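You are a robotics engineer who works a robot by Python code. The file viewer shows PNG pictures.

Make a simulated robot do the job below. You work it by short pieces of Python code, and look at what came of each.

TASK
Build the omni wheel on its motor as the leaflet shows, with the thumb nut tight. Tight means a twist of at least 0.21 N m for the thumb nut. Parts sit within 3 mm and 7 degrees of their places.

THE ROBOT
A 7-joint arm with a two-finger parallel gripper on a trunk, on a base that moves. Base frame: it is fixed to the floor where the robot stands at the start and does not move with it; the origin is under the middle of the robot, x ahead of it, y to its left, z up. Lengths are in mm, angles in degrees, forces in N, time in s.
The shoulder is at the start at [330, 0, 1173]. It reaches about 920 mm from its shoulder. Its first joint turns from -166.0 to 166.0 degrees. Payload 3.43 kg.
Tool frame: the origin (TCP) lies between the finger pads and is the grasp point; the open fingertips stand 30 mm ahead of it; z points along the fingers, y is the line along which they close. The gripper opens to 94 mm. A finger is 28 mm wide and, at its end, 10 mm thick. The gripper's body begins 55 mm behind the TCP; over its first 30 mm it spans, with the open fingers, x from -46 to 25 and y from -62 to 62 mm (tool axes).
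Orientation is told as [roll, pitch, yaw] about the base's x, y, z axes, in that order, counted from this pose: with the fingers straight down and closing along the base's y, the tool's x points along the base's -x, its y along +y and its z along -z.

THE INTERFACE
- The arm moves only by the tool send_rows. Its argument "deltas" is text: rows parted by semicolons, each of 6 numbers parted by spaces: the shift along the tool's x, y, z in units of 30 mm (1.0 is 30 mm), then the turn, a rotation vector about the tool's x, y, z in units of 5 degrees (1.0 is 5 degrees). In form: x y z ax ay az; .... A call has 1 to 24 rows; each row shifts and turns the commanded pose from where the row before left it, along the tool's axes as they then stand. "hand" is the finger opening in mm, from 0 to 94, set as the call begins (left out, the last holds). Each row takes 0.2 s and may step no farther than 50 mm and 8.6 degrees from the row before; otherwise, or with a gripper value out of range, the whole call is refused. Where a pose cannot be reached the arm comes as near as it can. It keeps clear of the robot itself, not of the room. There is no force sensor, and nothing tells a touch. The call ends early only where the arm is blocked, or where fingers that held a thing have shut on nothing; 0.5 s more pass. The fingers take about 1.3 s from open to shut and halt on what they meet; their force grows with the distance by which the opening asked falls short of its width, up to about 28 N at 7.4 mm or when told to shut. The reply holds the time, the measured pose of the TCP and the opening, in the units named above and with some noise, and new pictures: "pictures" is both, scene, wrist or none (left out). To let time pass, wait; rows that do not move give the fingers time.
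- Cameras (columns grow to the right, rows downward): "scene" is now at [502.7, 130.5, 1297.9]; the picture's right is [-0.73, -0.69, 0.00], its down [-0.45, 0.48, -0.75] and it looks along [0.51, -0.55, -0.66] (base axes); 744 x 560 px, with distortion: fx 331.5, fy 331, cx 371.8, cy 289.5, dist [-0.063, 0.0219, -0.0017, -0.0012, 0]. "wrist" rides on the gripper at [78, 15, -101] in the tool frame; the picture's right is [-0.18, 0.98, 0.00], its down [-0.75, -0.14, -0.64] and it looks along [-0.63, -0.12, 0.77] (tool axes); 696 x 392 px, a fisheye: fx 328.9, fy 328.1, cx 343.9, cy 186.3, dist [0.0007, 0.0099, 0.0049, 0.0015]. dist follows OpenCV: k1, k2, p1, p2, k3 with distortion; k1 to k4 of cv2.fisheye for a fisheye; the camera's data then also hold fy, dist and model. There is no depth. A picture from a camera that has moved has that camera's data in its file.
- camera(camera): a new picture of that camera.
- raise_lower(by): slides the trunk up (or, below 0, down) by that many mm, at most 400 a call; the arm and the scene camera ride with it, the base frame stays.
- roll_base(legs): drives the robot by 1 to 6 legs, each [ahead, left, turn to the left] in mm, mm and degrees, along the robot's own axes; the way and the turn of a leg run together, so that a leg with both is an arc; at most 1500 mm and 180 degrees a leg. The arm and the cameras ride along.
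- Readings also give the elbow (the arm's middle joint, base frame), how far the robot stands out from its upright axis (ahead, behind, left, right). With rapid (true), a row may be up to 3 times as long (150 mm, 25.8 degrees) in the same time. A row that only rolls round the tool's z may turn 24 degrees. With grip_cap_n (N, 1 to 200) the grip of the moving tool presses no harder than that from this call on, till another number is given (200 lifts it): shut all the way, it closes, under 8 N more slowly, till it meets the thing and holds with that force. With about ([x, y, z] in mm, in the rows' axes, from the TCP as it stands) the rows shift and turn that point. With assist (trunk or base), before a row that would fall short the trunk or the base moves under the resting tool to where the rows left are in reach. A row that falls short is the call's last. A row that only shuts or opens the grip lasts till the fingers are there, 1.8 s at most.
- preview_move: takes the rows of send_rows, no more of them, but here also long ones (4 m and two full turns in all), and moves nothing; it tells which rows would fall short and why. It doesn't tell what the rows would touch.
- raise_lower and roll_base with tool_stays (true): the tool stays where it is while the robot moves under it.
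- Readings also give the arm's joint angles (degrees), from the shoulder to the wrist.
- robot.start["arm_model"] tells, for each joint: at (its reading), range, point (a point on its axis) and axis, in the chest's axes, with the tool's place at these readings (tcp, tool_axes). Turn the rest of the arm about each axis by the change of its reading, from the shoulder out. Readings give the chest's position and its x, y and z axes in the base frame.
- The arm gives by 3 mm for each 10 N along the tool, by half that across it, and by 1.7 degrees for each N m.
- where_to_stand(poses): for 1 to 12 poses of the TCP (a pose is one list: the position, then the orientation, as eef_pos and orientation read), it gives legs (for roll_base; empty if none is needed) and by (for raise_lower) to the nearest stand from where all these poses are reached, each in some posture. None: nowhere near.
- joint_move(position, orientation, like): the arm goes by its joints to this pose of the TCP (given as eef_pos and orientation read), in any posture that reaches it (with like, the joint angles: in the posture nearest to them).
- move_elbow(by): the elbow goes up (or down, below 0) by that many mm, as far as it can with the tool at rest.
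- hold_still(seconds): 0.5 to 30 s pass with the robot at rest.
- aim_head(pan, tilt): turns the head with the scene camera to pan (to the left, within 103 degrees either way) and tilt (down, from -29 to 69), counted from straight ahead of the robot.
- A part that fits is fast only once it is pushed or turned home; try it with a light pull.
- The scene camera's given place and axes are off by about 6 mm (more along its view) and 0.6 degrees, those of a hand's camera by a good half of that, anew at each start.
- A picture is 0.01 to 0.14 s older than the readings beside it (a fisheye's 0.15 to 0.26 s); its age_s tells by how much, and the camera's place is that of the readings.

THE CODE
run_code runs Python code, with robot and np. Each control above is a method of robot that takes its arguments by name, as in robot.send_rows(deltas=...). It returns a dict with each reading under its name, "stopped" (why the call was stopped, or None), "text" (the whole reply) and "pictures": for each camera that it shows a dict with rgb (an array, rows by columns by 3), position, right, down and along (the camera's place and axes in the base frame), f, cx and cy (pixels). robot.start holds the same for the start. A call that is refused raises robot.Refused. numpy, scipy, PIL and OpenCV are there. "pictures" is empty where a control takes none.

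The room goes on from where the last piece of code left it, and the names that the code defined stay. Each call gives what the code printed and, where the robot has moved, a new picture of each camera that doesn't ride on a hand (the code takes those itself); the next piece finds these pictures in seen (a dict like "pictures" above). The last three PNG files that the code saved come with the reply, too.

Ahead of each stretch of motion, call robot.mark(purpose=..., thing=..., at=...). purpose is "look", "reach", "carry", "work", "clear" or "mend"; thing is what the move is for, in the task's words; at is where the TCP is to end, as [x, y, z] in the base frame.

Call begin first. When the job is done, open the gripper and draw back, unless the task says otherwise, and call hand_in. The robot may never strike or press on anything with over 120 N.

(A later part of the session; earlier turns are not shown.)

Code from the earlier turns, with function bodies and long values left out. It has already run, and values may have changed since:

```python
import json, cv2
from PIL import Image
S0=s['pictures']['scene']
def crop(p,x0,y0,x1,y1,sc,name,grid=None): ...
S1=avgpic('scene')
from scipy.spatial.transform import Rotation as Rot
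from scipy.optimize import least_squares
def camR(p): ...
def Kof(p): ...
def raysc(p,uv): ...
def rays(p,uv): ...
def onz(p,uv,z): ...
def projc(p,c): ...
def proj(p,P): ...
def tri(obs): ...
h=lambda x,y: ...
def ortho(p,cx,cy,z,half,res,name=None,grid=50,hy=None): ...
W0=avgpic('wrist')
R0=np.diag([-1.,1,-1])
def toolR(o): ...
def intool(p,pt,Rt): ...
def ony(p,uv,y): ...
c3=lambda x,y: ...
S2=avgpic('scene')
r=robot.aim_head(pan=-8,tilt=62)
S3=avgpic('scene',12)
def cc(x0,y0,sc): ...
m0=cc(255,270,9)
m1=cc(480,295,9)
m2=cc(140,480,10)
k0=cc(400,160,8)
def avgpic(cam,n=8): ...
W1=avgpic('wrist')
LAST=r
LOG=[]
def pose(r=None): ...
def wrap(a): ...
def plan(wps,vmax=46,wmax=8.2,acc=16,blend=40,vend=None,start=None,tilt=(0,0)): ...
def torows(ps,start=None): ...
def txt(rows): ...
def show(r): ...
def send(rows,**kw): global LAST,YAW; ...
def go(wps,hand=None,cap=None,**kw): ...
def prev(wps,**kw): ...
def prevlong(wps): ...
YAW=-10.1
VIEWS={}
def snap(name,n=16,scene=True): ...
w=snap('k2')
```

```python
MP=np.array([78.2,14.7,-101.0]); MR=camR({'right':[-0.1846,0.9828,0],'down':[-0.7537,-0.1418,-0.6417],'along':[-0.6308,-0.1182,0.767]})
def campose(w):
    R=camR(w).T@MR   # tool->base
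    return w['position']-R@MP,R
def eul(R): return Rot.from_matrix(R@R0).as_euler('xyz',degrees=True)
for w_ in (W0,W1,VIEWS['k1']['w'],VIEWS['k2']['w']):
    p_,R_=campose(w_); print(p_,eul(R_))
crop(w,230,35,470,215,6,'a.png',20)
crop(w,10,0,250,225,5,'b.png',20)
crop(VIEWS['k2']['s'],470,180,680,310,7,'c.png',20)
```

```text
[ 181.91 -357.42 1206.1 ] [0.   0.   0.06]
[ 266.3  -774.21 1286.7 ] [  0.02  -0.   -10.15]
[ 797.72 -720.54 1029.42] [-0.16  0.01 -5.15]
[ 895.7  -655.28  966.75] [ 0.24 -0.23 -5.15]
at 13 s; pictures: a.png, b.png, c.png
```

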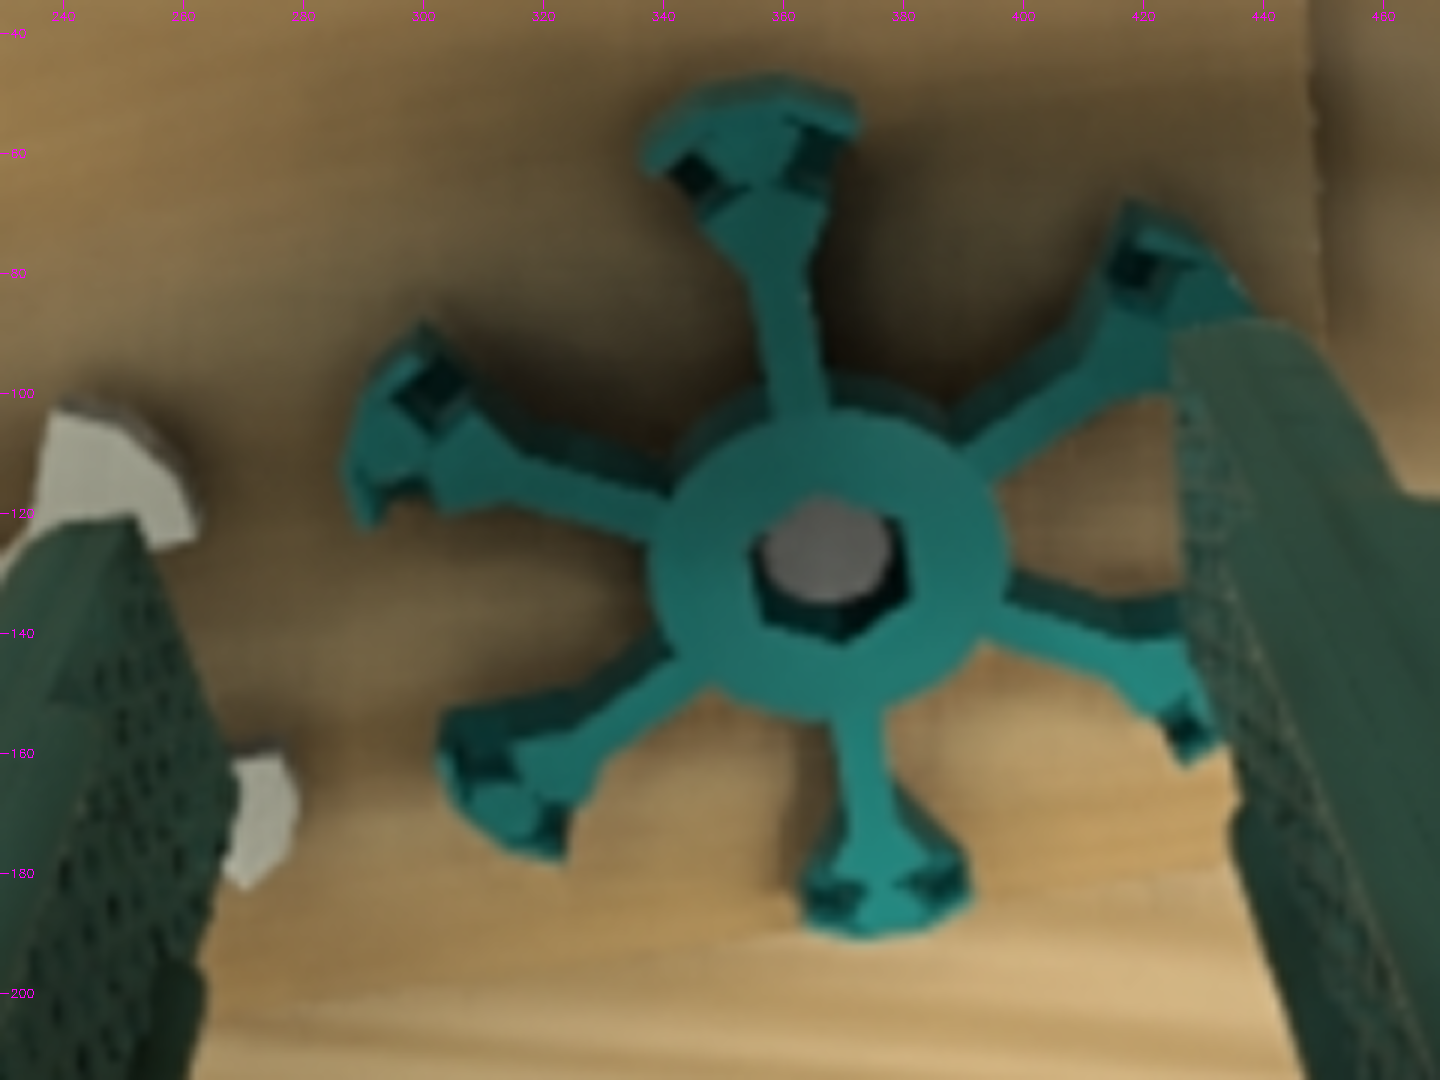

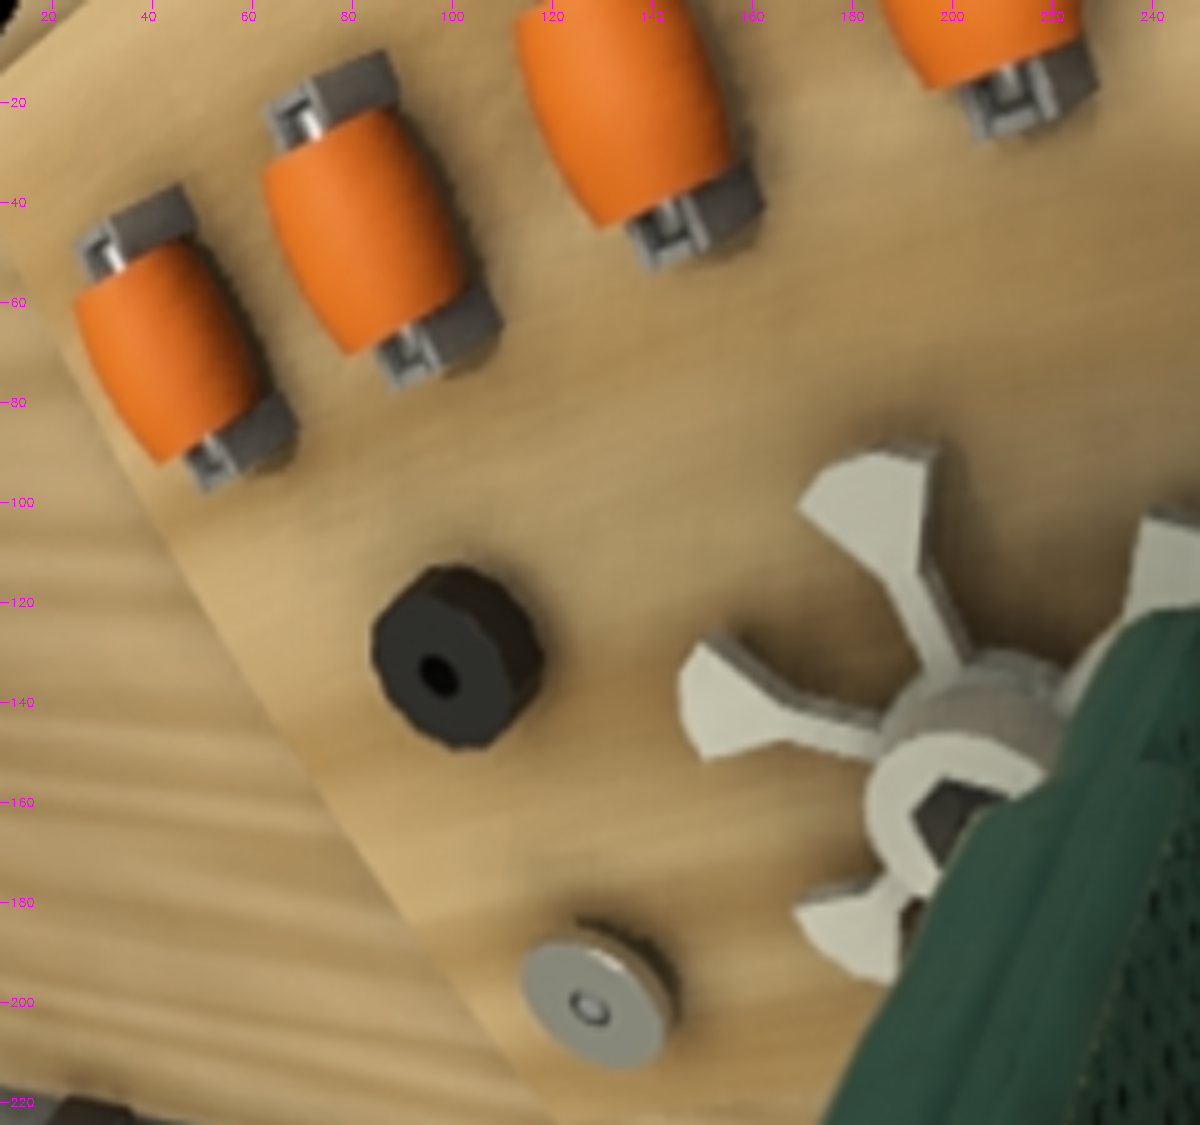

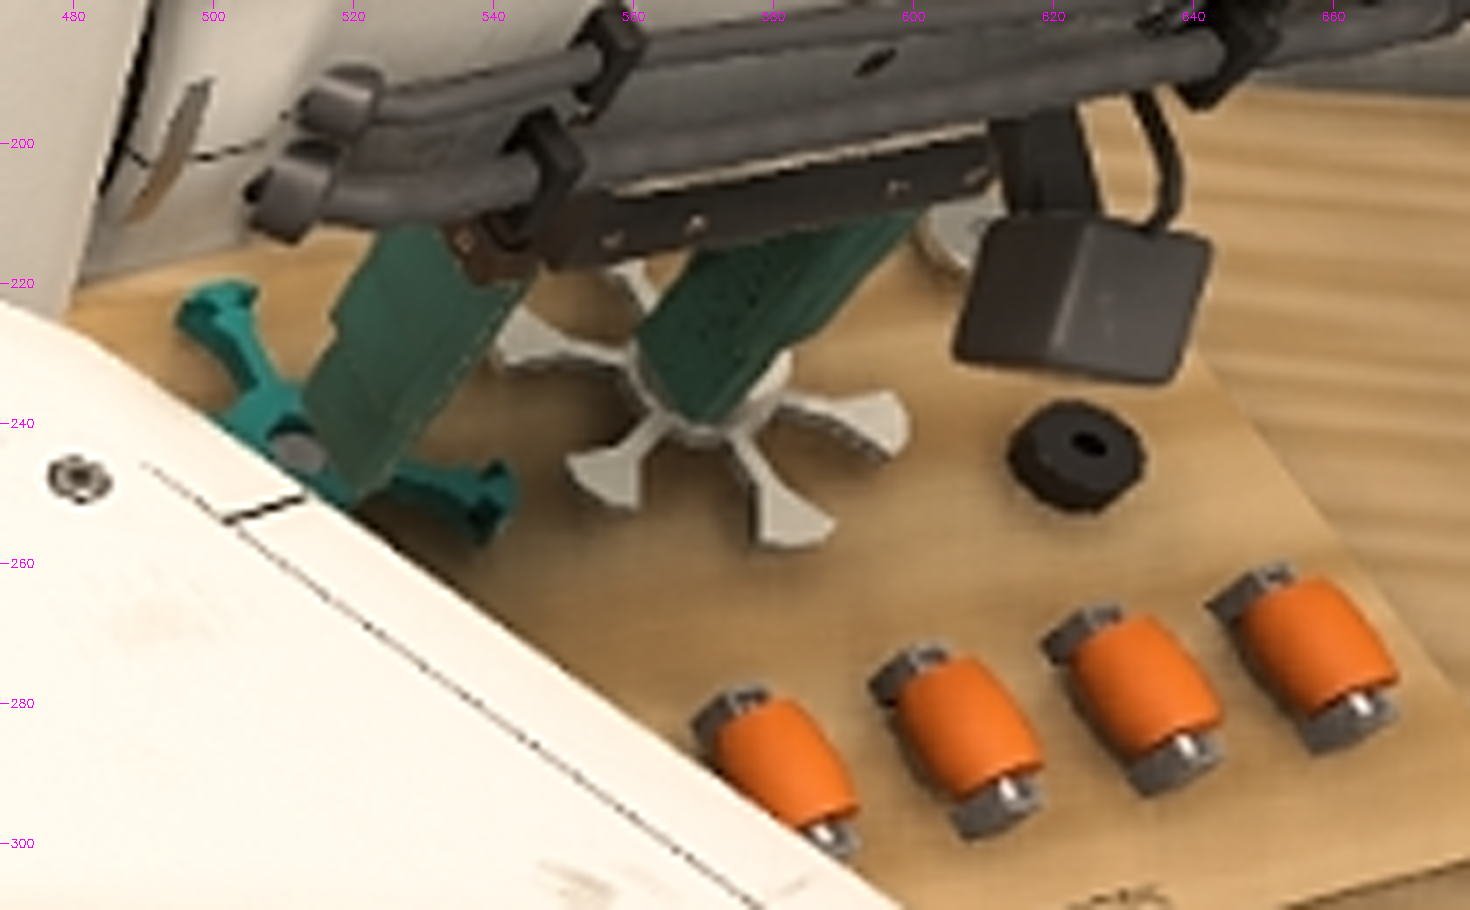

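```python
from scipy.ndimage import map_coordinates, gaussian_filter
def corr(p,P):
    k='w' if p['model']=='fisheye' else 's'
    R=p['_R'] if '_R' in p else p.setdefault('_R',camR(p))
    t=np.array([P[k+'tx'],P[k+'ty'],P[k+'tz']]); dR=Rot.from_rotvec(np.radians([P[k+'rx'],P[k+'ry'],P[k+'rz']])).as_matrix()
    q={a:b for a,b in p.items() if a!='_R'}; q['position']=p['position']+R.T@t; R2=dR.T@R
    q['right'],q['down'],q['along']=R2; q['RR']=R2
    return q
def pj(q,X): return projc(q,(X-q['position'])@q['RR'].T)
def seg(a,b,n,m=0.15):
    a=np.array(a,float);b=np.array(b,float); t=np.linspace(m,1-m,n)[:,None]
    d=(b-a)/np.linalg.norm(b-a); return np.c_[a+(b-a)*t,np.tile(d,(n,1))]
def arc(R,z,a0,a1,n):
    a=np.radians(np.linspace(a0,a1,n)); return np.c_[R*np.cos(a),R*np.sin(a),np.full(n,z),-np.sin(a),np.cos(a),np.zeros(n)]
def Rz(a):
    a=np.radians(a); c,s_=np.cos(a),np.sin(a); return np.array([[c,-s_,0],[s_,c,0],[0,0,1]])
def xf(E,R,t=0): return np.c_[E[:,:3]@R.T+t,E[:,3:]@R.T]
def six(E): return np.vstack([xf(E,Rz(60*k)) for k in range(6)])
def mir(E): return np.vstack([E,E*[1,-1,1,1,-1,1]])
def hexe(af,z,n=4):
    R=af/np.sqrt(3); return six(seg([R,0,z],[R/2,af/2,z],n,0.22))
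C30=np.cos(np.pi/6)
def wedge(u,g,z): return [u*C30+g*.5,u*.5-g*C30,z]  # u along gap centre line at +30deg, g across
def spokes(P,k,z,slots):
    hw,g,Ro=P[k+'hw'],P[k+'g'],P[k+'Ro']
    E=[seg([23,hw,z],[34,hw,z],6,0)]
    if slots:
        E+=[seg(wedge(35.5,g,z),wedge(38.5,g,z),2,0)]
    else: E+=[seg(wedge(36,g,z),wedge(49,g,z),6,0)]
    return six(np.vstack([mir(np.vstack(E)),arc(Ro,z,-9,9,8)]))
def frame(P,n):
    R=Rot.from_rotvec(np.radians([P.get(n+'.a',0),P.get(n+'.b',0),0])).as_matrix()@Rz(P.get(n+'.yaw',0))
    return R,np.array([P[n+'.x'],P[n+'.y'],P[n+'.z']])
def m_teal(P,c): return np.vstack([spokes(P,'t',0,True),six(arc(P['tR'],0,16,44,6)),hexe(P['tAF'],0)])
def m_white(P,c): return np.vstack([spokes(P,'h',0,False),arc(P['hR'],P['hH'],0,354,60),hexe(P['hAF'],P['hH'])])
def m_washer(P,c): return arc(P['waR'],0,0,351,40)
def m_nut(P,c): return np.vstack([arc(P['nR'],0,0,351,40),arc(P['nr'],0,0,330,12)])
def m_roller(P,c):  # axis = local x
    L=P['rL']; s_=np.linspace(-L+2,L-2,12); r=P['rR']-P['rk']*(s_/16)**2; dr=-2*P['rk']*s_/256
    ph=np.arctan2(c[2],c[1]); D=np.hypot(c[1],c[2]); E=[]
    for sg in (1,-1):
        a=ph+sg*np.arccos(np.clip((r+dr*(c[0]-s_))/D,-1,1))
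        E.append(np.c_[s_,r*np.cos(a),r*np.sin(a),np.ones(12),dr*np.cos(a),dr*np.sin(a)])
    re=P['rR']-P['rk']*(L/16)**2; a=ph+np.radians(np.linspace(-55,55,9))
    for sg in (1,-1): E.append(np.c_[np.full(9,sg*L),re*np.cos(a),re*np.sin(a),np.zeros(9),-np.sin(a),np.cos(a)])
    return np.vstack(E)
def world(P,q,model,n):
    R,t=frame(P,n); return xf(model(P,R.T@(q['position']-t)),R,t)
def fingermask(w,wd=None):
    wd=wd or w['width']; m=np.zeros(w['rgb'].shape[:2],np.uint8)
    for sg in (1,-1):
        for z0,z1,t0,t1 in ((-60,8,21,17),(8,28,11,8)):
            X=np.array([[x,sg*(wd/2+y),z] for x in (-11,20) for z,th in ((z0,t0),(z1,t1)) for y in (-1,th)])
            cv2.fillConvexPoly(m,cv2.convexHull(np.round(projc(w,(X-MP)@MR.T)).astype(np.int32)),1)
    cv2.fillPoly(m,[np.array([[143,255],[160,240],[250,244],[440,222],[495,197],[540,193],[580,280],[696,392],[90,392]])],1)
    return cv2.dilate(m,np.ones((3,3),np.uint8))
def measure(P,p,model,n,rng,thr=3.0,vis=None):
    q=corr(p,P); E=world(P,q,model,n); uv=pj(q,E[:,:3]); tv=pj(q,E[:,:3]+.1*E[:,3:])-uv
    tv/=np.linalg.norm(tv,axis=1)[:,None]; nv=np.c_[-tv[:,1],tv[:,0]]
    if '_f' not in p: p['_f']=gaussian_filter(p['rgb'].astype(np.float32),(.5,.5,0))
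    ts=np.arange(-rng-.5,rng+.51,.125); prof=0
    for o in (-.7,0,.7):
        S=(uv[:,None]+nv[:,None]*ts[None,:,None]+o*tv[:,None]).astype(np.float32)
        prof=prof+cv2.remap(p['_f'],S[...,0],S[...,1],cv2.INTER_LANCZOS4)/3
    g=np.linalg.norm(prof[:,8:]-prof[:,:-8],axis=2); tt=ts[4:-4]; j=g.argmax(1); gm=g.max(1)
    H,W=p['rgb'].shape[:2]
    ok=(j>0)&(j<len(tt)-1)&(gm>thr)&(uv[:,0]>3)&(uv[:,0]<W-4)&(uv[:,1]>3)&(uv[:,1]<H-4)
    if 'mask' in p: ok&=p['mask'][np.clip(uv[:,1].round().astype(int),0,H-1),np.clip(uv[:,0].round().astype(int),0,W-1)]==0
    if vis: ok&=vis(P,q,E[:,:3],n)
    return np.where(ok)[0],(uv+nv*tt[j][:,None])[ok],nv[ok],np.minimum(1,gm[ok]/15)
def cylvis(q,X,c,R,z0,z1):
    ok=np.ones(len(X),bool)
    for z in np.linspace(z0,z1,14):
        t=(z-X[:,2])/(q['position'][2]-X[:,2]); Y=X+(q['position']-X)*t[:,None]
        ok&=~((t>.004)&(np.hypot(Y[:,0]-c[0],Y[:,1]-c[1])<R))
    return ok
def v_white(P,q,X,n): return cylvis(q,X,(P[n+'.x'],P[n+'.y']),P['hR']+2,P[n+'.z'],P[n+'.z']+P['hH']-1)
def fit(P,items,free,rngs=(3,2,1.5,1.5),prior={},extra=None,quiet=False,sig=0.3):
    P=dict(P)
    for rng in rngs:
        M=[measure(P,it[0],it[1],it[2],rng,vis=it[3] if len(it)>3 else None) for it in items]
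        def res(x,parts=False):
            Q=dict(P); Q.update(zip(free,x)); out=[]; qs={}
            for it,(i,uv,nv,wt) in zip(items,M):
                if id(it[0]) not in qs: qs[id(it[0])]=corr(it[0],Q)
                q=qs[id(it[0])]
                out.append(((pj(q,world(Q,q,it[1],it[2])[i,:3])-uv)*nv).sum(1)*wt/sig)
            if parts: return out
            e=np.concatenate(out) if out else np.zeros(0); e=np.sign(e)*np.sqrt(2*np.log1p(e*e/2))
            return np.r_[e,[(Q[k]-m)/s_ for k,(m,s_) in prior.items()],extra(Q) if extra else []]
        o=least_squares(res,[P[k] for k in free],max_nfev=25); parts=res(o.x,True); P.update(zip(free,o.x))
    sd=np.sqrt(np.diag(np.linalg.pinv(o.jac.T@o.jac)))
    if not quiet:
        print('  '.join('%s=%.2f(%.2f)'%(k,P[k],s_) for k,s_ in zip(free,sd)))
        print('fit px:',[(it[2],len(e),round(float(np.median(abs(e))*sig*1.48),2)) for it,e in zip(items,parts) if len(e)])
    return P
def overlay(P,p,objs,box,sc,name):
    x0,y0,x1,y1=box; c=np.ascontiguousarray(cv2.resize(p['rgb'][y0:y1,x0:x1],None,fx=sc,fy=sc,interpolation=cv2.INTER_CUBIC)); q=corr(p,P)
    for k,(m,n) in enumerate(objs):
        for u in pj(q,world(P,q,m,n)[:,:3]):
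            cv2.circle(c,(int(round(((u[0]-x0+.5)*sc-.5)*4)),int(round(((u[1]-y0+.5)*sc-.5)*4))),6,[(255,0,0),(0,0,255),(255,0,255),(0,255,0)][k%4],-1,cv2.LINE_AA,2)
    Image.fromarray(c).save(name)
def setp(P,n,x,y,z,yaw=0): P.update({n+'.x':x,n+'.y':y,n+'.z':z,n+'.yaw':yaw,n+'.a':0,n+'.b':0})
def ks(n,s_='x y z yaw'): return [n+'.'+k for k in s_.split()]
WK=['w'+k for k in 'tx ty tz rx ry rz'.split()]; SK=['s'+k for k in 'tx ty tz rx ry rz'.split()]
P={k:0. for k in WK+SK}
P.update(thw=3,tg=16.7,tRo=55,tR=20,tAF=17,hhw=3,hg=16.7,hRo=55,hR=17,hH=14,hAF=17,waR=16,nR=16,nr=4,rL=15.5,rR=12,rk=2.2)
k1=VIEWS['k1']['w']; k2w=VIEWS['k2']['w']
for w_ in (k1,k2w): w_['mask']=fingermask(w_)
crop(k1,150,10,510,225,4,'a.png',20)
```

```text
at 13 s; pictures: a.png
```

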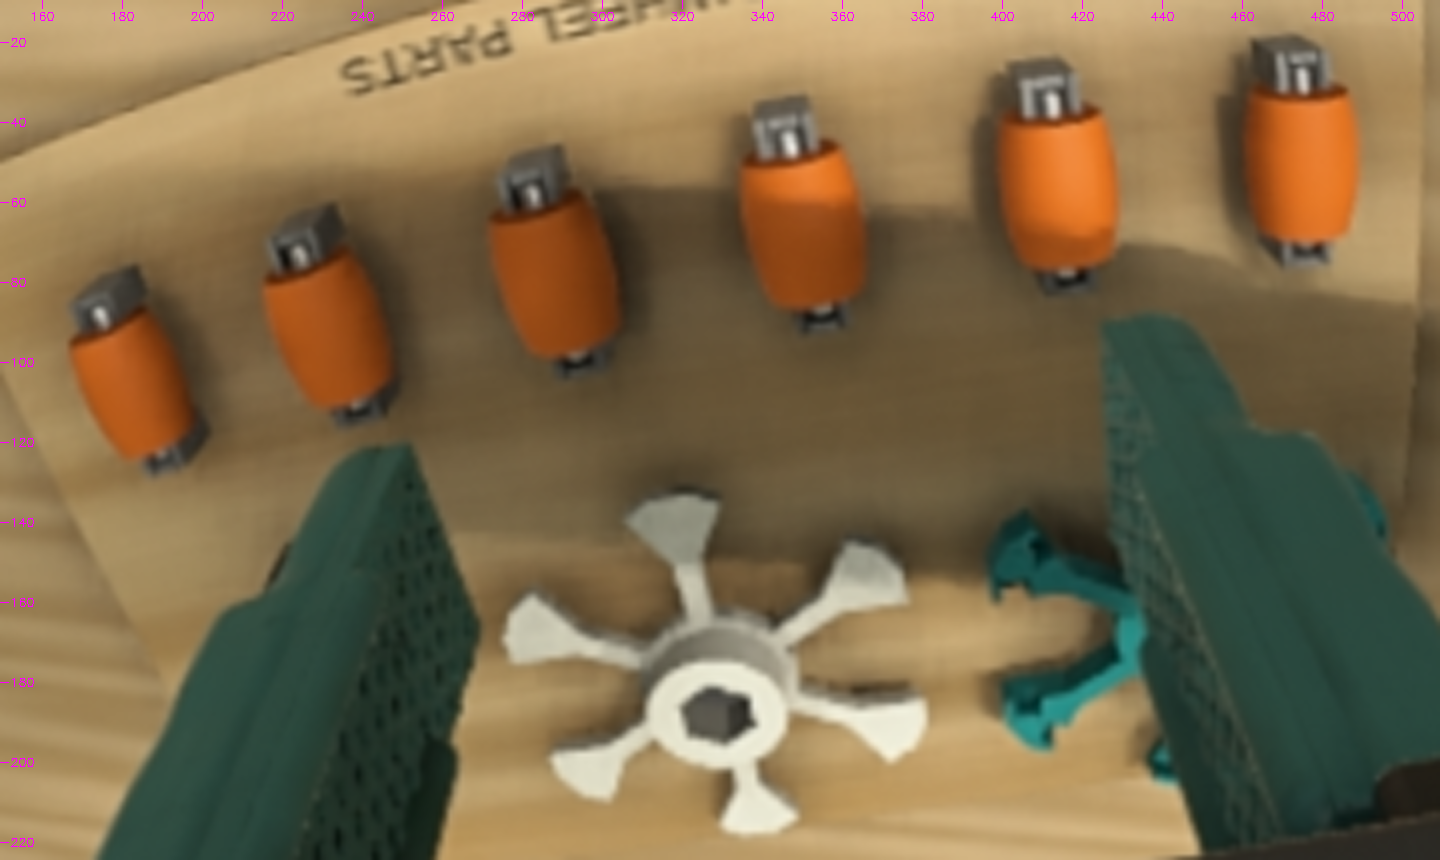

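```python
A=cc(150,10,4);B=cc(10,0,5);B2=cc(230,35,6);C=cc(460,195,6);D=cc(490,345,6);E_=cc(470,180,7);m3=cc(135,345,10)
pts={
'wb':[(k1,A(718,714)),(S3,C(681,205)),(S2,D(762,246)),(S0,k0(582,213))],
'teal':[(k2w,B2(831,571)),(S3,C(321,290)),(S2,D(369,298)),(S0,k0(381,328))],
'washer':[(k2w,B(590,1008)),(S3,C(903,109)),(S2,D(999,155)),(S0,k0(672,155))],
'nut':[(k2w,B(438,675)),(S3,C(993,291)),(S2,D(1133,373)),(S0,k0(810,214))],
'c1':[(k1,A(627,522)),(k2w,B(797,505)),(S3,C(775,361)),(S2,D(887,429))],
'c2':[(k1,A(719,503)),(k2w,B(928,462)),(S3,C(712,383)),(S2,D(814,448))],
'c3':[(k1,A(535,597)),(k2w,B(700,641)),(S3,C(826,303)),(S2,D(936,368))],
'c4':[(k1,A(509,663)),(k2w,B(706,760)),(S3,C(822,245)),(S2,D(922,298))],
'c5':[(k1,A(551,755)),(k2w,B(794,913)),(S3,C(769,164)),(S2,D(854,206))],
'c6':[(k1,A(848,543)),(k2w,B(1142,517)),(S3,C(608,345)),(S2,D(692,393))],
'pin':[(S0,m0(463,100)),(S1,m1(802,158)),(S2,m2(246,238)),(S3,m3(241,297))],
}
for i,(a,c,d) in enumerate(zip([(1302,165),(1058,192),(803,230),(555,278),(328,330),(131,383)],[(402,645),(570,606),(731,569),(888,534),(1040,500),(1187,467)],[(484,733),(678,703),(868,678),(1057,653),(1243,632),(1425,612)])):
    pts['r%d'%(i+1)]=[(k1,A(*a)),(S3,C(*c)),(S2,D(*d))]
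pts['r5'].append((k2w,B(362,232))); pts['r6'].append((k2w,B(165,352)))
names=list(pts); X0=np.array([tri(pts[n])[0] for n in names])
fing=[(k2w,k2w,75.7,1,-1,A(412,446)),(k2w,k2w,75.7,-1,-1,A(481,630)),(k2w,k2w,75.7,1,1,A(1101,322)),(k2w,k2w,75.7,-1,1,A(1113,535)),
      (W0,W0,94,1,-1,c3(402,196)),(W0,W0,94,-1,-1,c3(460,328)),(W0,W0,94,1,1,c3(1036,88)),(W0,W0,94,-1,1,c3(1039,243)),
      (VIEWS['k2']['s'],k2w,75.7,1,-1,E_(693,424)),(VIEWS['k2']['s'],k2w,75.7,-1,-1,E_(633,330))]
def fres(Q):
    o=[]
    for p,w_,wd,sx,sy,uv in fing:
        t,R=campose(w_); o+=list(pj(corr(p,Q),(t+R@[sx*Q['fx'],sy*(wd/2+Q['fy']),Q['fz']])[None])[0]-uv)
    return np.array(o)
P.update(fx=13,fy=0,fz=29.5); FK=['fx','fy','fz']
def res(x,pr=False):
    Q=dict(P); Q.update(zip(WK+SK+FK,x[:15])); X=x[15:].reshape(-1,3); o=[]
    for n,Xi in zip(names,X):
        e=[pj(corr(p,Q),Xi[None])[0]-uv for p,uv in pts[n]]
        if pr: print(n,Xi,np.round(e,1).tolist())
        o+=list(np.ravel(e)/(1.0 if n[0]=='r' else .35))
    if pr: print(fres(Q))
    return np.r_[o,fres(Q)/1.,x[:12]/[2.5,2.5,3,.3,.3,.3,4,4,6,.5,.5,.5],(x[12:15]-[13,0,29.5])/[1,.5,.7]]
o=least_squares(res,np.r_[np.zeros(12),13,0,29.5,X0.ravel()]); res(o.x,True); print(o.x[:15]); print(np.sqrt(np.diag(np.linalg.inv(o.jac.T@o.jac)))[:15])
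P.update(zip(WK+SK+FK,o.x[:15])); XP=dict(zip(names,o.x[15:].reshape(-1,3)))
```

```text
wb [ 925.43 -769.55  880.27] [[0.1, 0.3], [0.3, 0.3], [-0.0, -0.0], [0.2, 0.7]]
teal [ 935.19 -647.44  875.53] [[-0.1, 0.1], [-0.3, -0.1], [-0.0, 0.4], [0.2, -0.2]]
washer [ 944.84 -881.66  866.46] [[0.1, -0.2], [0.3, -0.2], [-0.2, -0.1], [0.1, -0.1]]
nut [ 871.17 -853.05  872.93] [[0.2, -0.0], [0.1, -0.0], [0.1, -0.0], [0.1, -0.0]]
c1 [ 873.28 -776.27  866.39] [[0.0, -0.2], [0.1, 0.1], [0.1, -0.0], [0.0, -0.1]]
c2 [ 874.99 -754.28  864.73] [[-0.1, -0.5], [-0.2, -0.5], [-0.3, -0.8], [-0.1, -1.2]]
c3 [ 886.77 -805.19  866.64] [[0.0, -0.4], [0.1, 0.1], [-0.0, -0.2], [0.2, -0.4]]
c4 [ 907.61 -821.75  862.55] [[0.0, 0.2], [-0.1, 0.0], [-0.3, 0.1], [0.0, 0.2]]
c5 [ 938.54 -821.85  865.91] [[0.0, 0.5], [-0.2, -0.3], [-0.1, 0.3], [-0.3, -0.2]]
c6 [ 893.43 -727.53  867.  ] [[0.3, 0.0], [-0.4, 0.3], [-0.3, 0.5], [-0.2, 0.3]]
pin [847.32 -87.29 967.59] [[-0.2, 0.2], [0.2, -0.0], [0.0, 0.1], [-0.0, -0.2]]
r1 [ 823.36 -611.85  870.38] [[0.0, 0.6], [0.2, 0.8], [0.0, 0.3]]
r2 [ 819.47 -664.77  869.31] [[0.1, 0.7], [0.2, 0.6], [0.0, 0.6]]
r3 [ 815.2  -717.77  867.98] [[0.1, 0.6], [0.3, 0.5], [-0.1, 0.5]]
r4 [ 810.61 -770.67  867.56] [[0.1, 0.5], [0.4, 0.2], [-0.3, 0.7]]
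r5 [ 805.17 -822.83  867.38] [[0.5, -0.1], [0.6, 0.4], [-0.1, 1.0], [-0.0, 0.8]]
r6 [ 800.7  -876.19  866.25] [[0.5, 0.2], [0.7, 0.2], [0.3, 0.9], [0.4, 0.5]]
[-0.09 -0.19  0.55  0.32 -0.23  0.93 -0.38 -0.79  0.85 -0.04  0.59  1.39 -0.08 -0.46 -0.06 -0.68  0.86 -0.    1.22  0.26]
[-0.89  2.27  3.74 -0.1   0.6   0.35 -1.36  1.88 -3.49  0.27  0.32  0.01 13.49  0.83 29.47]
[0.48 0.53 1.04 0.12 0.15 0.1  1.05 0.77 0.69 0.07 0.08 0.04 0.2  0.31 0.65]
at 13 s; pictures: none, as the robot has not moved
```

```python
setp(P,'teal',*XP['teal'],-5.2); setp(P,'white',*XP['wb'][:2],866.3,-5.2); setp(P,'washer',*XP['washer']); setp(P,'nut',*XP['nut'])
for i in range(1,7): setp(P,'r%d'%i,*XP['r%d'%i],-5.2)
def kititems(p,which):
    o=[]
    for n in which:
        o.append((p,{'teal':m_teal,'white':m_white,'washer':m_washer,'nut':m_nut}.get(n,m_roller),n)+((v_white,) if n=='white' else ()))
    return o
RS=['r%d'%i for i in range(1,7)]; ALL=['teal','white','washer','nut']+RS
ITEMS=kititems(k1,['teal','white']+RS)+kititems(k2w,['teal','white','washer','nut','r3','r4','r5','r6'])+kititems(S3,ALL)+kititems(S2,ALL)
DIM='thw tg tRo tR tAF hhw hg hRo hR hH hAF waR nR nr rL rR rk'.split()
POS=ks('teal')+ks('white')+ks('washer','x y z')+ks('nut','x y z')+sum([ks(n) for n in RS],[])
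P1=fit(P,ITEMS,POS+DIM,rngs=(2.5,2,1.5))
objs=[(m_teal,'teal'),(m_white,'white'),(m_washer,'washer'),(m_nut,'nut')]+[(m_roller,n) for n in RS]
overlay(P1,k2w,objs,(10,0,470,225),3,'a.png'); overlay(P1,k1,objs,(150,10,510,225),4,'b.png'); overlay(P1,S3,objs,(460,195,700,350),6,'c.png')
```

```text
teal.x=935.27(0.05)  teal.y=-647.59(0.03)  teal.z=874.97(0.08)  teal.yaw=-4.85(0.04)  white.x=925.88(0.05)  white.y=-769.98(0.05)  white.z=866.25(0.07)  white.yaw=-4.96(0.04)  washer.x=941.48(0.63)  washer.y=-874.81(1.33)  washer.z=871.89(1.10)  nut.x=871.77(0.27)  nut.y=-854.89(1.03)  nut.z=870.91(0.91)  r1.x=822.89(0.09)  r1.y=-611.71(0.06)  r1.z=871.28(0.12)  r1.yaw=-8.13(0.40)  r2.x=818.66(0.09)  r2.y=-664.11(0.07)  r2.z=870.57(0.14)  r2.yaw=-7.87(0.43)  r3.x=814.29(0.09)  r3.y=-716.60(0.08)  r3.z=869.86(0.16)  r3.yaw=-7.48(0.42)  r4.x=809.05(0.07)  r4.y=-768.62(0.11)  r4.z=870.00(0.17)  r4.yaw=-7.02(0.41)  r5.x=804.56(0.06)  r5.y=-821.92(0.15)  r5.z=868.74(0.18)  r5.yaw=-7.01(0.41)  r6.x=800.19(0.07)  r6.y=-876.30(0.18)  r6.z=867.07(0.17)  r6.yaw=-5.59(0.46)  thw=2.97(0.02)  tg=15.75(0.05)  tRo=54.96(0.05)  tR=20.13(0.04)  tAF=17.47(0.09)  hhw=3.07(0.03)  hg=15.76(0.03)  hRo=55.28(0.05)  hR=17.24(0.04)  hH=13.40(0.06)  hAF=17.13(0.11)  waR=15.84(0.09)  nR=14.95(0.07)  nr=4.00(0.09)  rL=15.39(0.03)  rR=11.27(0.03)  rk=2.27(0.08)
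fit px: [('teal', 34, 1.39), ('white', 263, 0.21), ('r1', 30, 0.83), ('r2', 31, 0.88), ('r3', 27, 0.6), ('r4', 37, 0.75), ('r5', 41, 0.83), ('r6', 40, 0.46), ('teal', 186, 0.23), ('white', 119, 0.38), ('washer', 40, 0.27), ('nut', 50, 0.33), ('r3', 5, 1.13), ('r4', 28, 0.39), ('r5', 38, 0.4), ('r6', 41, 0.19), ('teal', 197, 0.19), ('white', 264, 0.18), ('washer', 37, 0.21), ('nut', 50, 0.21), ('r1', 41, 0.24), ('r2', 41, 0.3), ('r3', 41, 0.33), ('r4', 40, 0.78), ('r5', 40, 0.92), ('r6', 38, 0.54), ('teal', 195, 0.18), ('white', 264, 0.18), ('washer', 36, 0.19), ('nut', 50, 0.19), ('r1', 41, 0.32), ('r2', 40, 0.23), ('r3', 40, 0.21), ('r4', 41, 0.7), ('r5', 40, 0.92), ('r6', 33, 0.49)]
at 13 s; pictures: a.png, b.png, c.png
```

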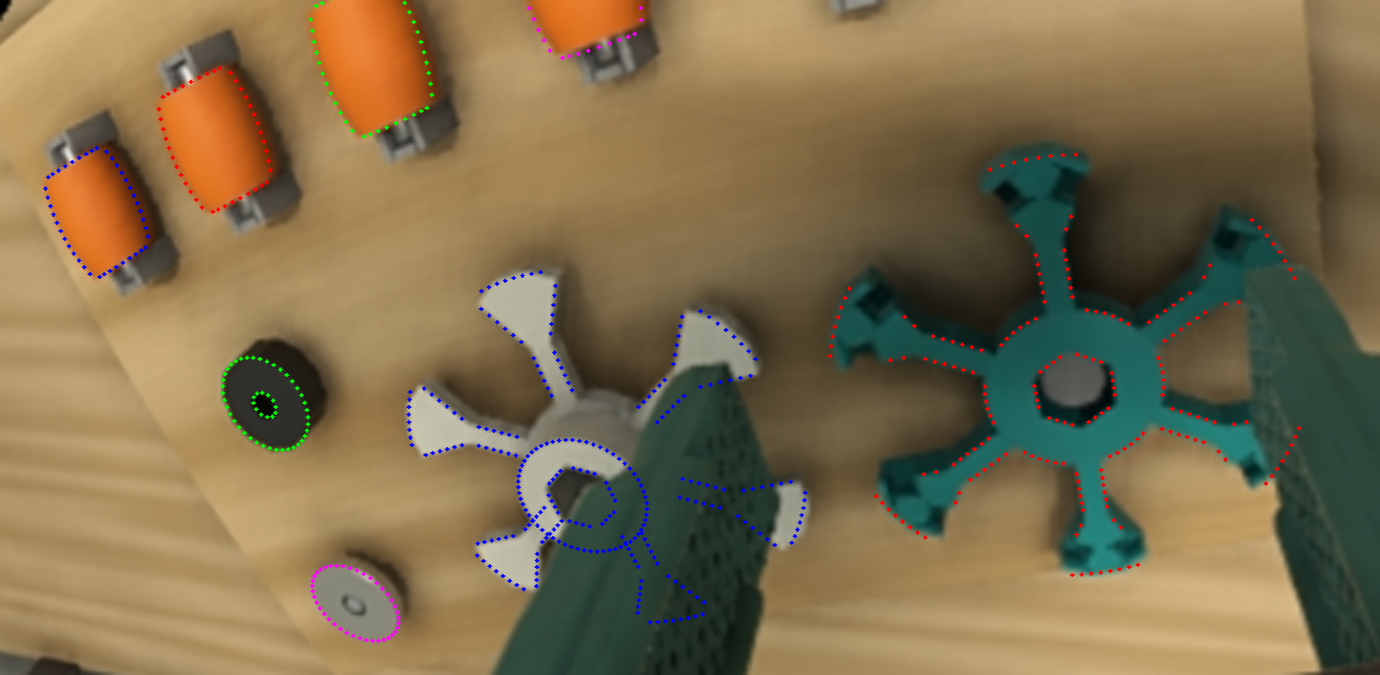

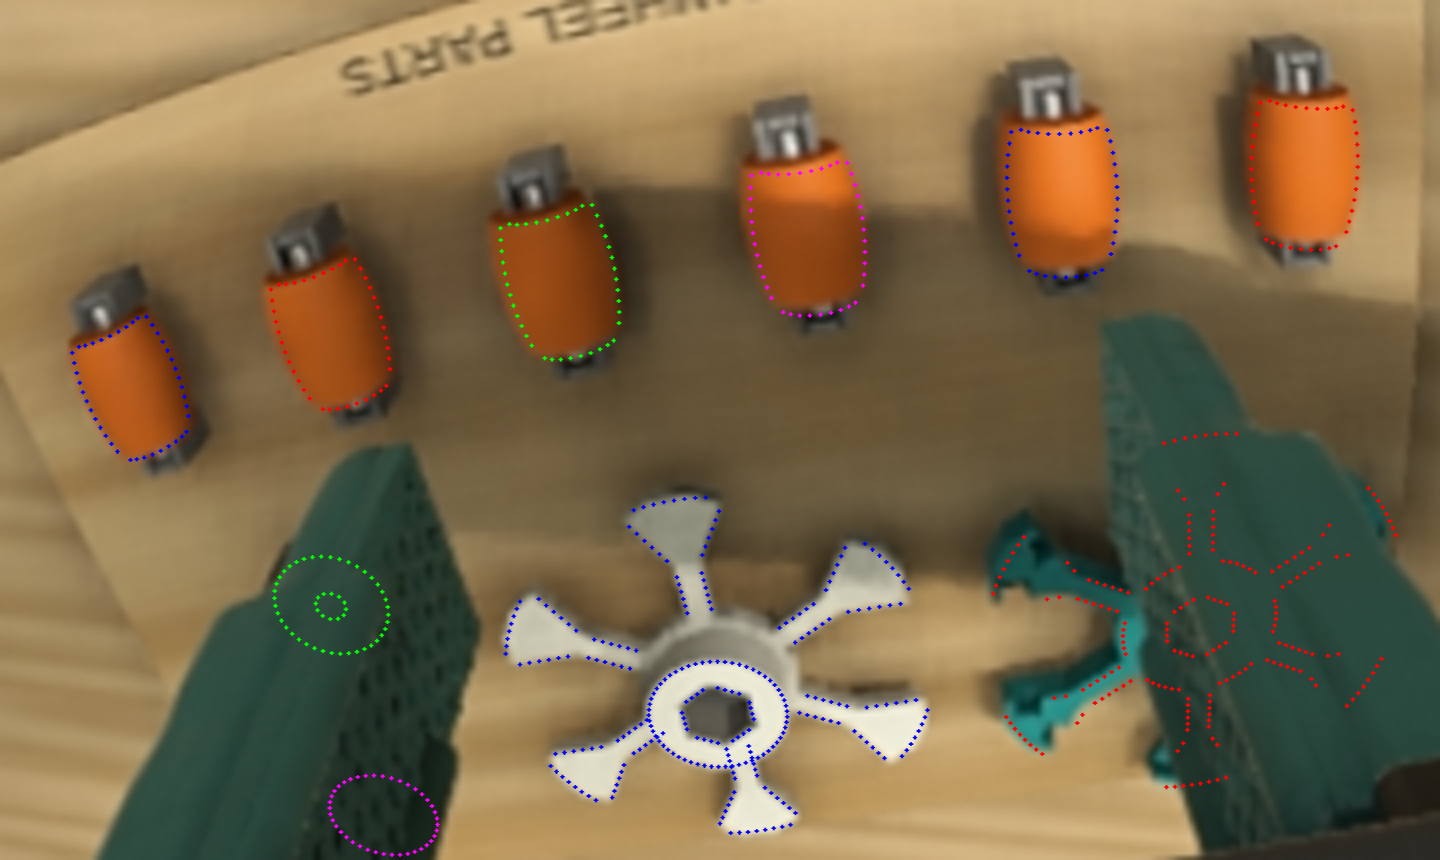

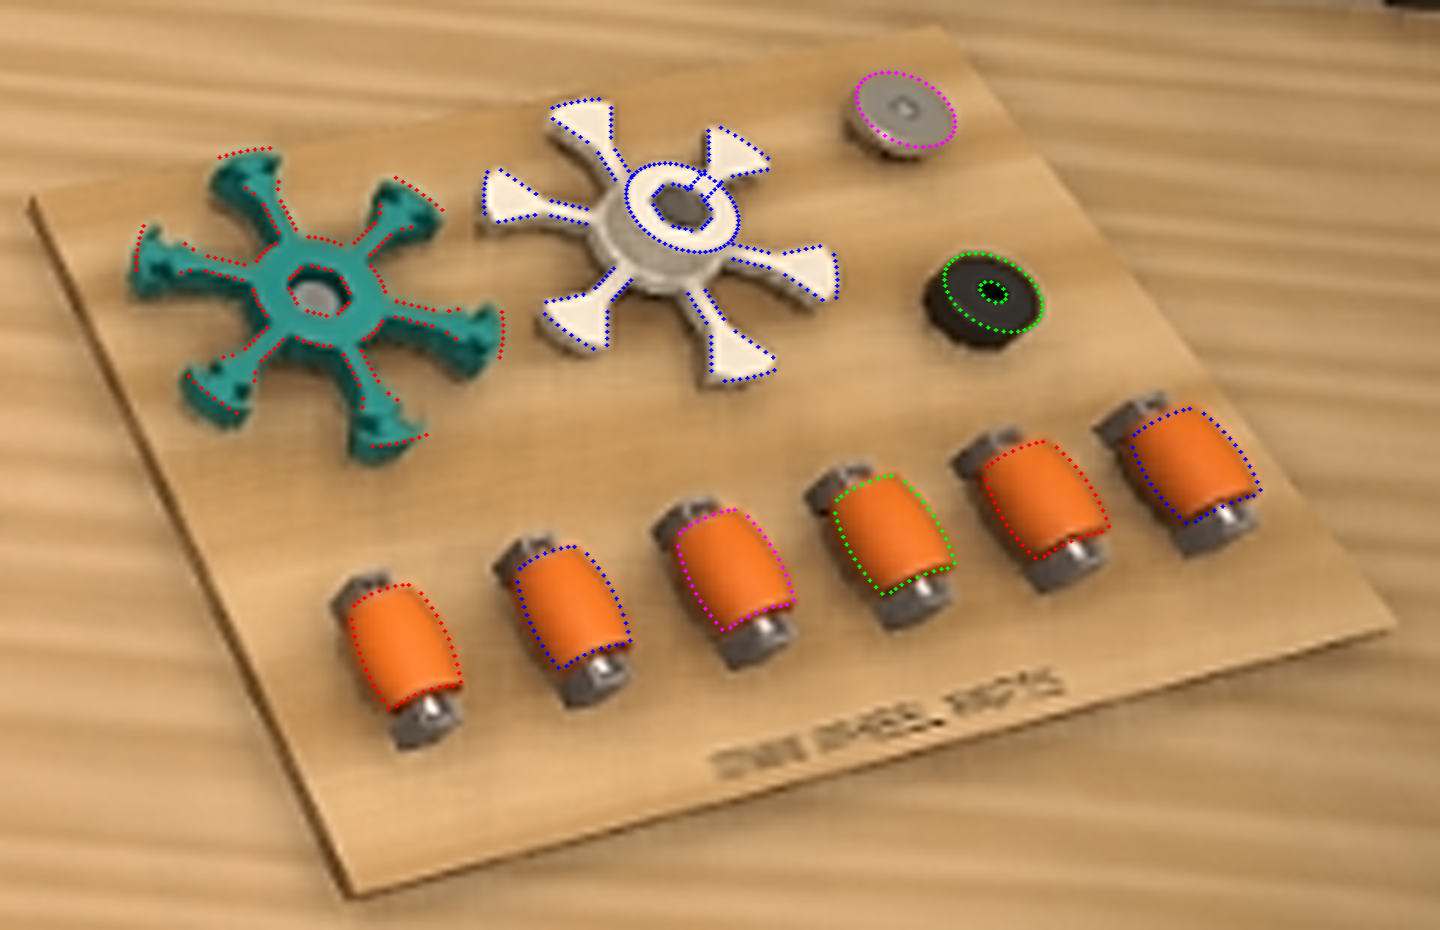

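```python
def cur():
    return campose(robot.camera(camera='wrist')['pictures']['wrist'])
def go(wps,hand=None,cap=None,**kw):
    a={}
    if hand is not None: a['hand']=hand
    if cap is not None: a['grip_cap_n']=cap
    st=cur(); r=send(torows(plan(wps,start=st,**kw),start=st),**a)
    p_,R_=cur(); print('   cam-derived',p_,eul(R_),'err',p_-np.array(wps[-1][:3]),round(wrap(eul(R_)[2]-wps[-1][3]),2))
    return r
go([[935.3,-647.6,922,-4.9]],hand=70)
k3=snap('k3'); k3['mask']=fingermask(k3); overlay(P1,k3,objs,(0,0,696,392),2,'a.png')
```

```text
t 14.0 pos [938.3, -648.4, 920.9] ori [-0.2, 0.1, -5.1] w 69.7 q [-35.5, 77.6, 100.3, 110.2, 105.1, 84.6, 98.6] elbow [819.0, -328.6, 1165.6] chest [475.9, -447.6, 1252.0]  
   cam-derived [ 937.45 -648.52  920.44] [-0.21  0.16 -5.16] err [ 2.15 -0.92 -1.56] -0.26
at 14 s; pictures: scene, a.png
```

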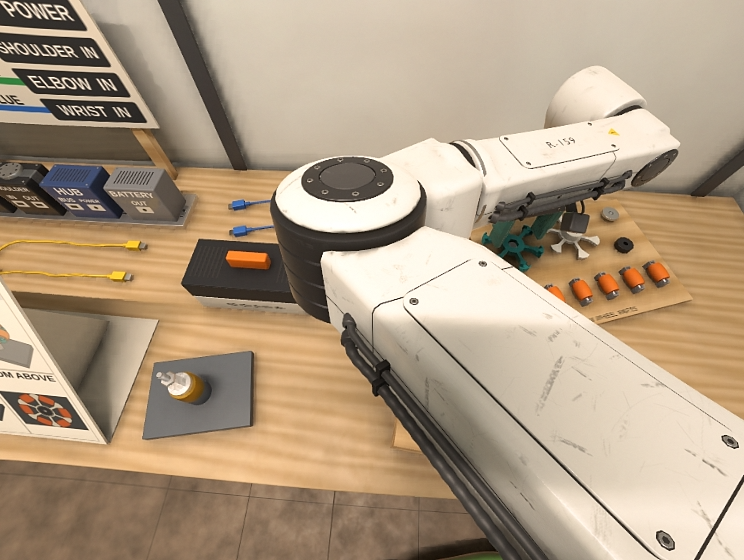

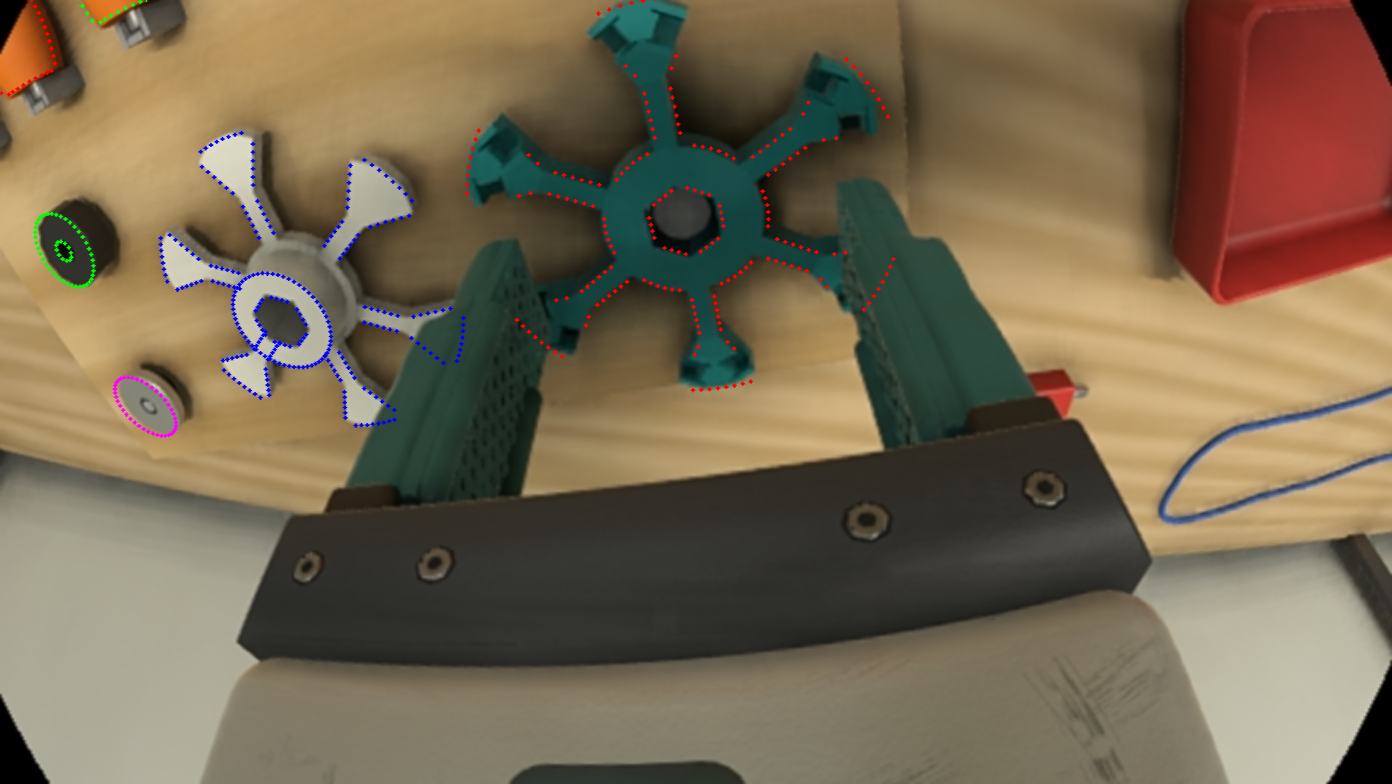

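```python
def corr(p,P):
    k='w' if p['model']=='fisheye' else 's'
    R=p['_R'] if '_R' in p else p.setdefault('_R',camR(p)); pos=p['position']
    v=p.get('id')
    if v and v+'.ex' in P:
        pos=pos+[P[v+'.ex'],P[v+'.ey'],P[v+'.ez']]; R=R@Rot.from_rotvec(np.radians([P[v+'.ea'],P[v+'.eb'],P[v+'.ec']])).as_matrix().T
    t=np.array([P[k+'tx'],P[k+'ty'],P[k+'tz']]); dR=Rot.from_rotvec(np.radians([P[k+'rx'],P[k+'ry'],P[k+'rz']])).as_matrix()
    q={a:b for a,b in p.items() if a!='_R'}; q['position']=pos+R.T@t; R2=dR.T@R
    q['right'],q['down'],q['along']=R2; q['RR']=R2
    return q
def m_roller(P,c):  # axis = local x
    L=P['rL']; s_=np.linspace(-L+2,L-2,12); r=P['rR']-P['rk']*(s_/16)**2; dr=-2*P['rk']*s_/256
    ph=np.arctan2(c[2],c[1]); D=np.hypot(c[1],c[2]); E=[]
    for sg in (1,-1):
        a=ph+sg*np.arccos(np.clip((r+dr*(c[0]-s_))/D,-1,1))
        E.append(np.c_[s_,r*np.cos(a),r*np.sin(a),np.ones(12),dr*np.cos(a),dr*np.sin(a)])
    re=P['rR']-P['rk']*(L/16)**2
    for sg in (1,-1):
        a=ph+np.radians(np.linspace(-55,55,10) if c[0]*sg<L else np.r_[np.linspace(112,140,5),-np.linspace(112,140,5)])
        E.append(np.c_[np.full(10,sg*L),re*np.cos(a),re*np.sin(a),np.zeros(10),-np.sin(a),np.cos(a)])
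    return np.vstack(E)
def spokes(P,k,z,slots):
    hw,g,Ro=P[k+'hw'],P[k+'g'],P[k+'Ro']
    E=[seg([23,hw,z],[34,hw,z],6,0)]
    if slots: E+=[seg(wedge(34.5,g,z),wedge(37,g,z),2,0)]
    else: E+=[seg(wedge(36,g,z),wedge(49,g,z),6,0)]
    return six(np.vstack([mir(np.vstack(E)),arc(Ro,z,-7,7,6)]))
k1['id']='k1';k2w['id']='k2';k3['id']='k3';S2['id']='S2';S3['id']='S3';S0['id']='S0';S1['id']='S1'
def viewkeys(vs,sp=.4,sa=.08):
    pr={}
    for v in vs:
        for k in 'xyz': pr[v+'.e'+k]=(0,sp)
        for k in 'abc': pr[v+'.e'+k]=(0,sa)
    return pr
MPRI=dict(zip(WK+SK,[(0,v) for v in [2.5,2.5,3,.3,.3,.3,4,4,6,.5,.5,.5]])); MPRI.update(fx=(13,1),fy=(0,.5),fz=(29.5,.7))
P=dict(P1); P['tRo']=53.5; P['rR']=11.8
VP=viewkeys(['k1','k2','k3','S2'],1.0,.2); P.update({k:0. for k in VP})
for n in RS: P[n+'.yaw']=-4.9
def rowcon(Q):
    o=[(Q[n+'.z']-Q['r1.z'])/.05 for n in RS[1:]]+[(Q[n+'.yaw']+4.9)/.3 for n in RS]
    return np.r_[o,fres(Q)/.7]
ITEMS=kititems(k1,['teal','white']+RS)+kititems(k2w,['teal','white','washer','nut','r3','r4','r5','r6'])+kititems(k3,['teal','white','washer','nut'])+kititems(S3,ALL)+kititems(S2,ALL)
import time; t0=time.time()
P2=fit(P,ITEMS,POS+DIM+WK+SK+FK+list(VP),rngs=(3.5,2.5,2,1.5),prior={**MPRI,**VP},extra=rowcon,sig=.4); print(time.time()-t0)
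overlay(P2,k3,objs,(10,0,470,225),3,'a.png'); overlay(P2,k1,objs,(150,10,510,225),4,'b.png')
```

```text
teal.x=935.77(0.80)  teal.y=-648.14(0.27)  teal.z=873.55(1.50)  teal.yaw=-4.66(0.13)  white.x=925.39(0.81)  white.y=-768.07(0.65)  white.z=868.28(1.52)  white.yaw=-4.68(0.13)  washer.x=944.38(1.02)  washer.y=-879.12(1.36)  washer.z=868.18(1.63)  nut.x=872.77(0.79)  nut.y=-855.79(1.13)  nut.z=870.15(1.58)  r1.x=824.17(0.61)  r1.y=-612.23(0.31)  r1.z=870.59(1.51)  r1.yaw=-5.02(0.28)  r2.x=819.94(0.60)  r2.y=-664.31(0.34)  r2.z=870.58(1.51)  r2.yaw=-5.02(0.28)  r3.x=815.68(0.61)  r3.y=-716.35(0.48)  r3.z=870.59(1.51)  r3.yaw=-5.00(0.27)  r4.x=811.47(0.64)  r4.y=-768.52(0.67)  r4.z=870.59(1.51)  r4.yaw=-4.91(0.27)  r5.x=807.18(0.69)  r5.y=-820.31(0.88)  r5.z=870.59(1.51)  r5.yaw=-5.03(0.27)  r6.x=802.85(0.75)  r6.y=-872.44(1.11)  r6.z=870.58(1.51)  r6.yaw=-5.01(0.28)  thw=2.94(0.02)  tg=15.73(0.08)  tRo=54.97(0.24)  tR=20.15(0.09)  tAF=17.45(0.11)  hhw=3.02(0.03)  hg=15.66(0.07)  hRo=55.18(0.24)  hR=17.15(0.08)  hH=13.22(0.08)  hAF=17.24(0.12)  waR=16.11(0.10)  nR=15.05(0.09)  nr=4.01(0.09)  rL=13.75(0.07)  rR=11.40(0.06)  rk=2.85(0.12)  wtx=0.25(0.36)  wty=1.98(0.54)  wtz=5.32(1.18)  wrx=-0.09(0.11)  wry=0.32(0.12)  wrz=0.01(0.11)  stx=0.05(1.53)  sty=4.80(0.97)  stz=-7.64(1.97)  srx=0.42(0.08)  sry=0.04(0.09)  srz=-0.17(0.11)  fx=13.33(0.16)  fy=0.44(0.34)  fz=29.55(0.67)  k1.ex=1.24(0.57)  k1.ey=0.97(0.55)  k1.ez=-0.93(0.56)  k1.ea=0.09(0.11)  k1.eb=-0.14(0.11)  k1.ec=0.07(0.10)  k2.ex=0.35(0.37)  k2.ey=-0.60(0.35)  k2.ez=-0.20(0.44)  k2.ea=0.11(0.10)  k2.eb=0.09(0.11)  k2.ec=-0.01(0.10)  k3.ex=-0.93(0.45)  k3.ey=0.48(0.37)  k3.ez=1.33(0.50)  k3.ea=0.04(0.10)  k3.eb=-0.03(0.11)  k3.ec=0.03(0.10)  S2.ex=1.04(0.77)  S2.ey=0.35(0.46)  S2.ez=-0.14(0.75)  S2.ea=-0.01(0.06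)  S2.eb=-0.03(0.07)  S2.ec=-0.02(0.04)
fit px: [('teal', 45, 0.22), ('white', 252, 0.21), ('r1', 44, 0.69), ('r2', 41, 0.58), ('r3', 42, 0.62), ('r4', 41, 0.82), ('r5', 42, 0.27), ('r6', 43, 0.42), ('teal', 181, 0.21), ('white', 119, 0.19), ('washer', 40, 0.17), ('nut', 50, 0.35), ('r3', 16, 0.19), ('r4', 31, 0.37), ('r5', 33, 0.35), ('r6', 32, 0.48), ('teal', 170, 0.21), ('white', 220, 0.17), ('washer', 40, 0.22), ('nut', 51, 0.24), ('teal', 185, 0.17), ('white', 252, 0.17), ('washer', 37, 0.2), ('nut', 50, 0.23), ('r1', 42, 0.27), ('r2', 43, 0.36), ('r3', 44, 0.41), ('r4', 44, 0.33), ('r5', 44, 0.3), ('r6', 38, 0.29), ('teal', 186, 0.17), ('white', 252, 0.15), ('washer', 36, 0.35), ('nut', 50, 0.22), ('r1', 44, 0.3), ('r2', 42, 0.24), ('r3', 42, 0.22), ('r4', 43, 0.35), ('r5', 43, 0.35), ('r6', 36, 0.37)]
52.64245963096619
at 14 s; pictures: a.png, b.png
```

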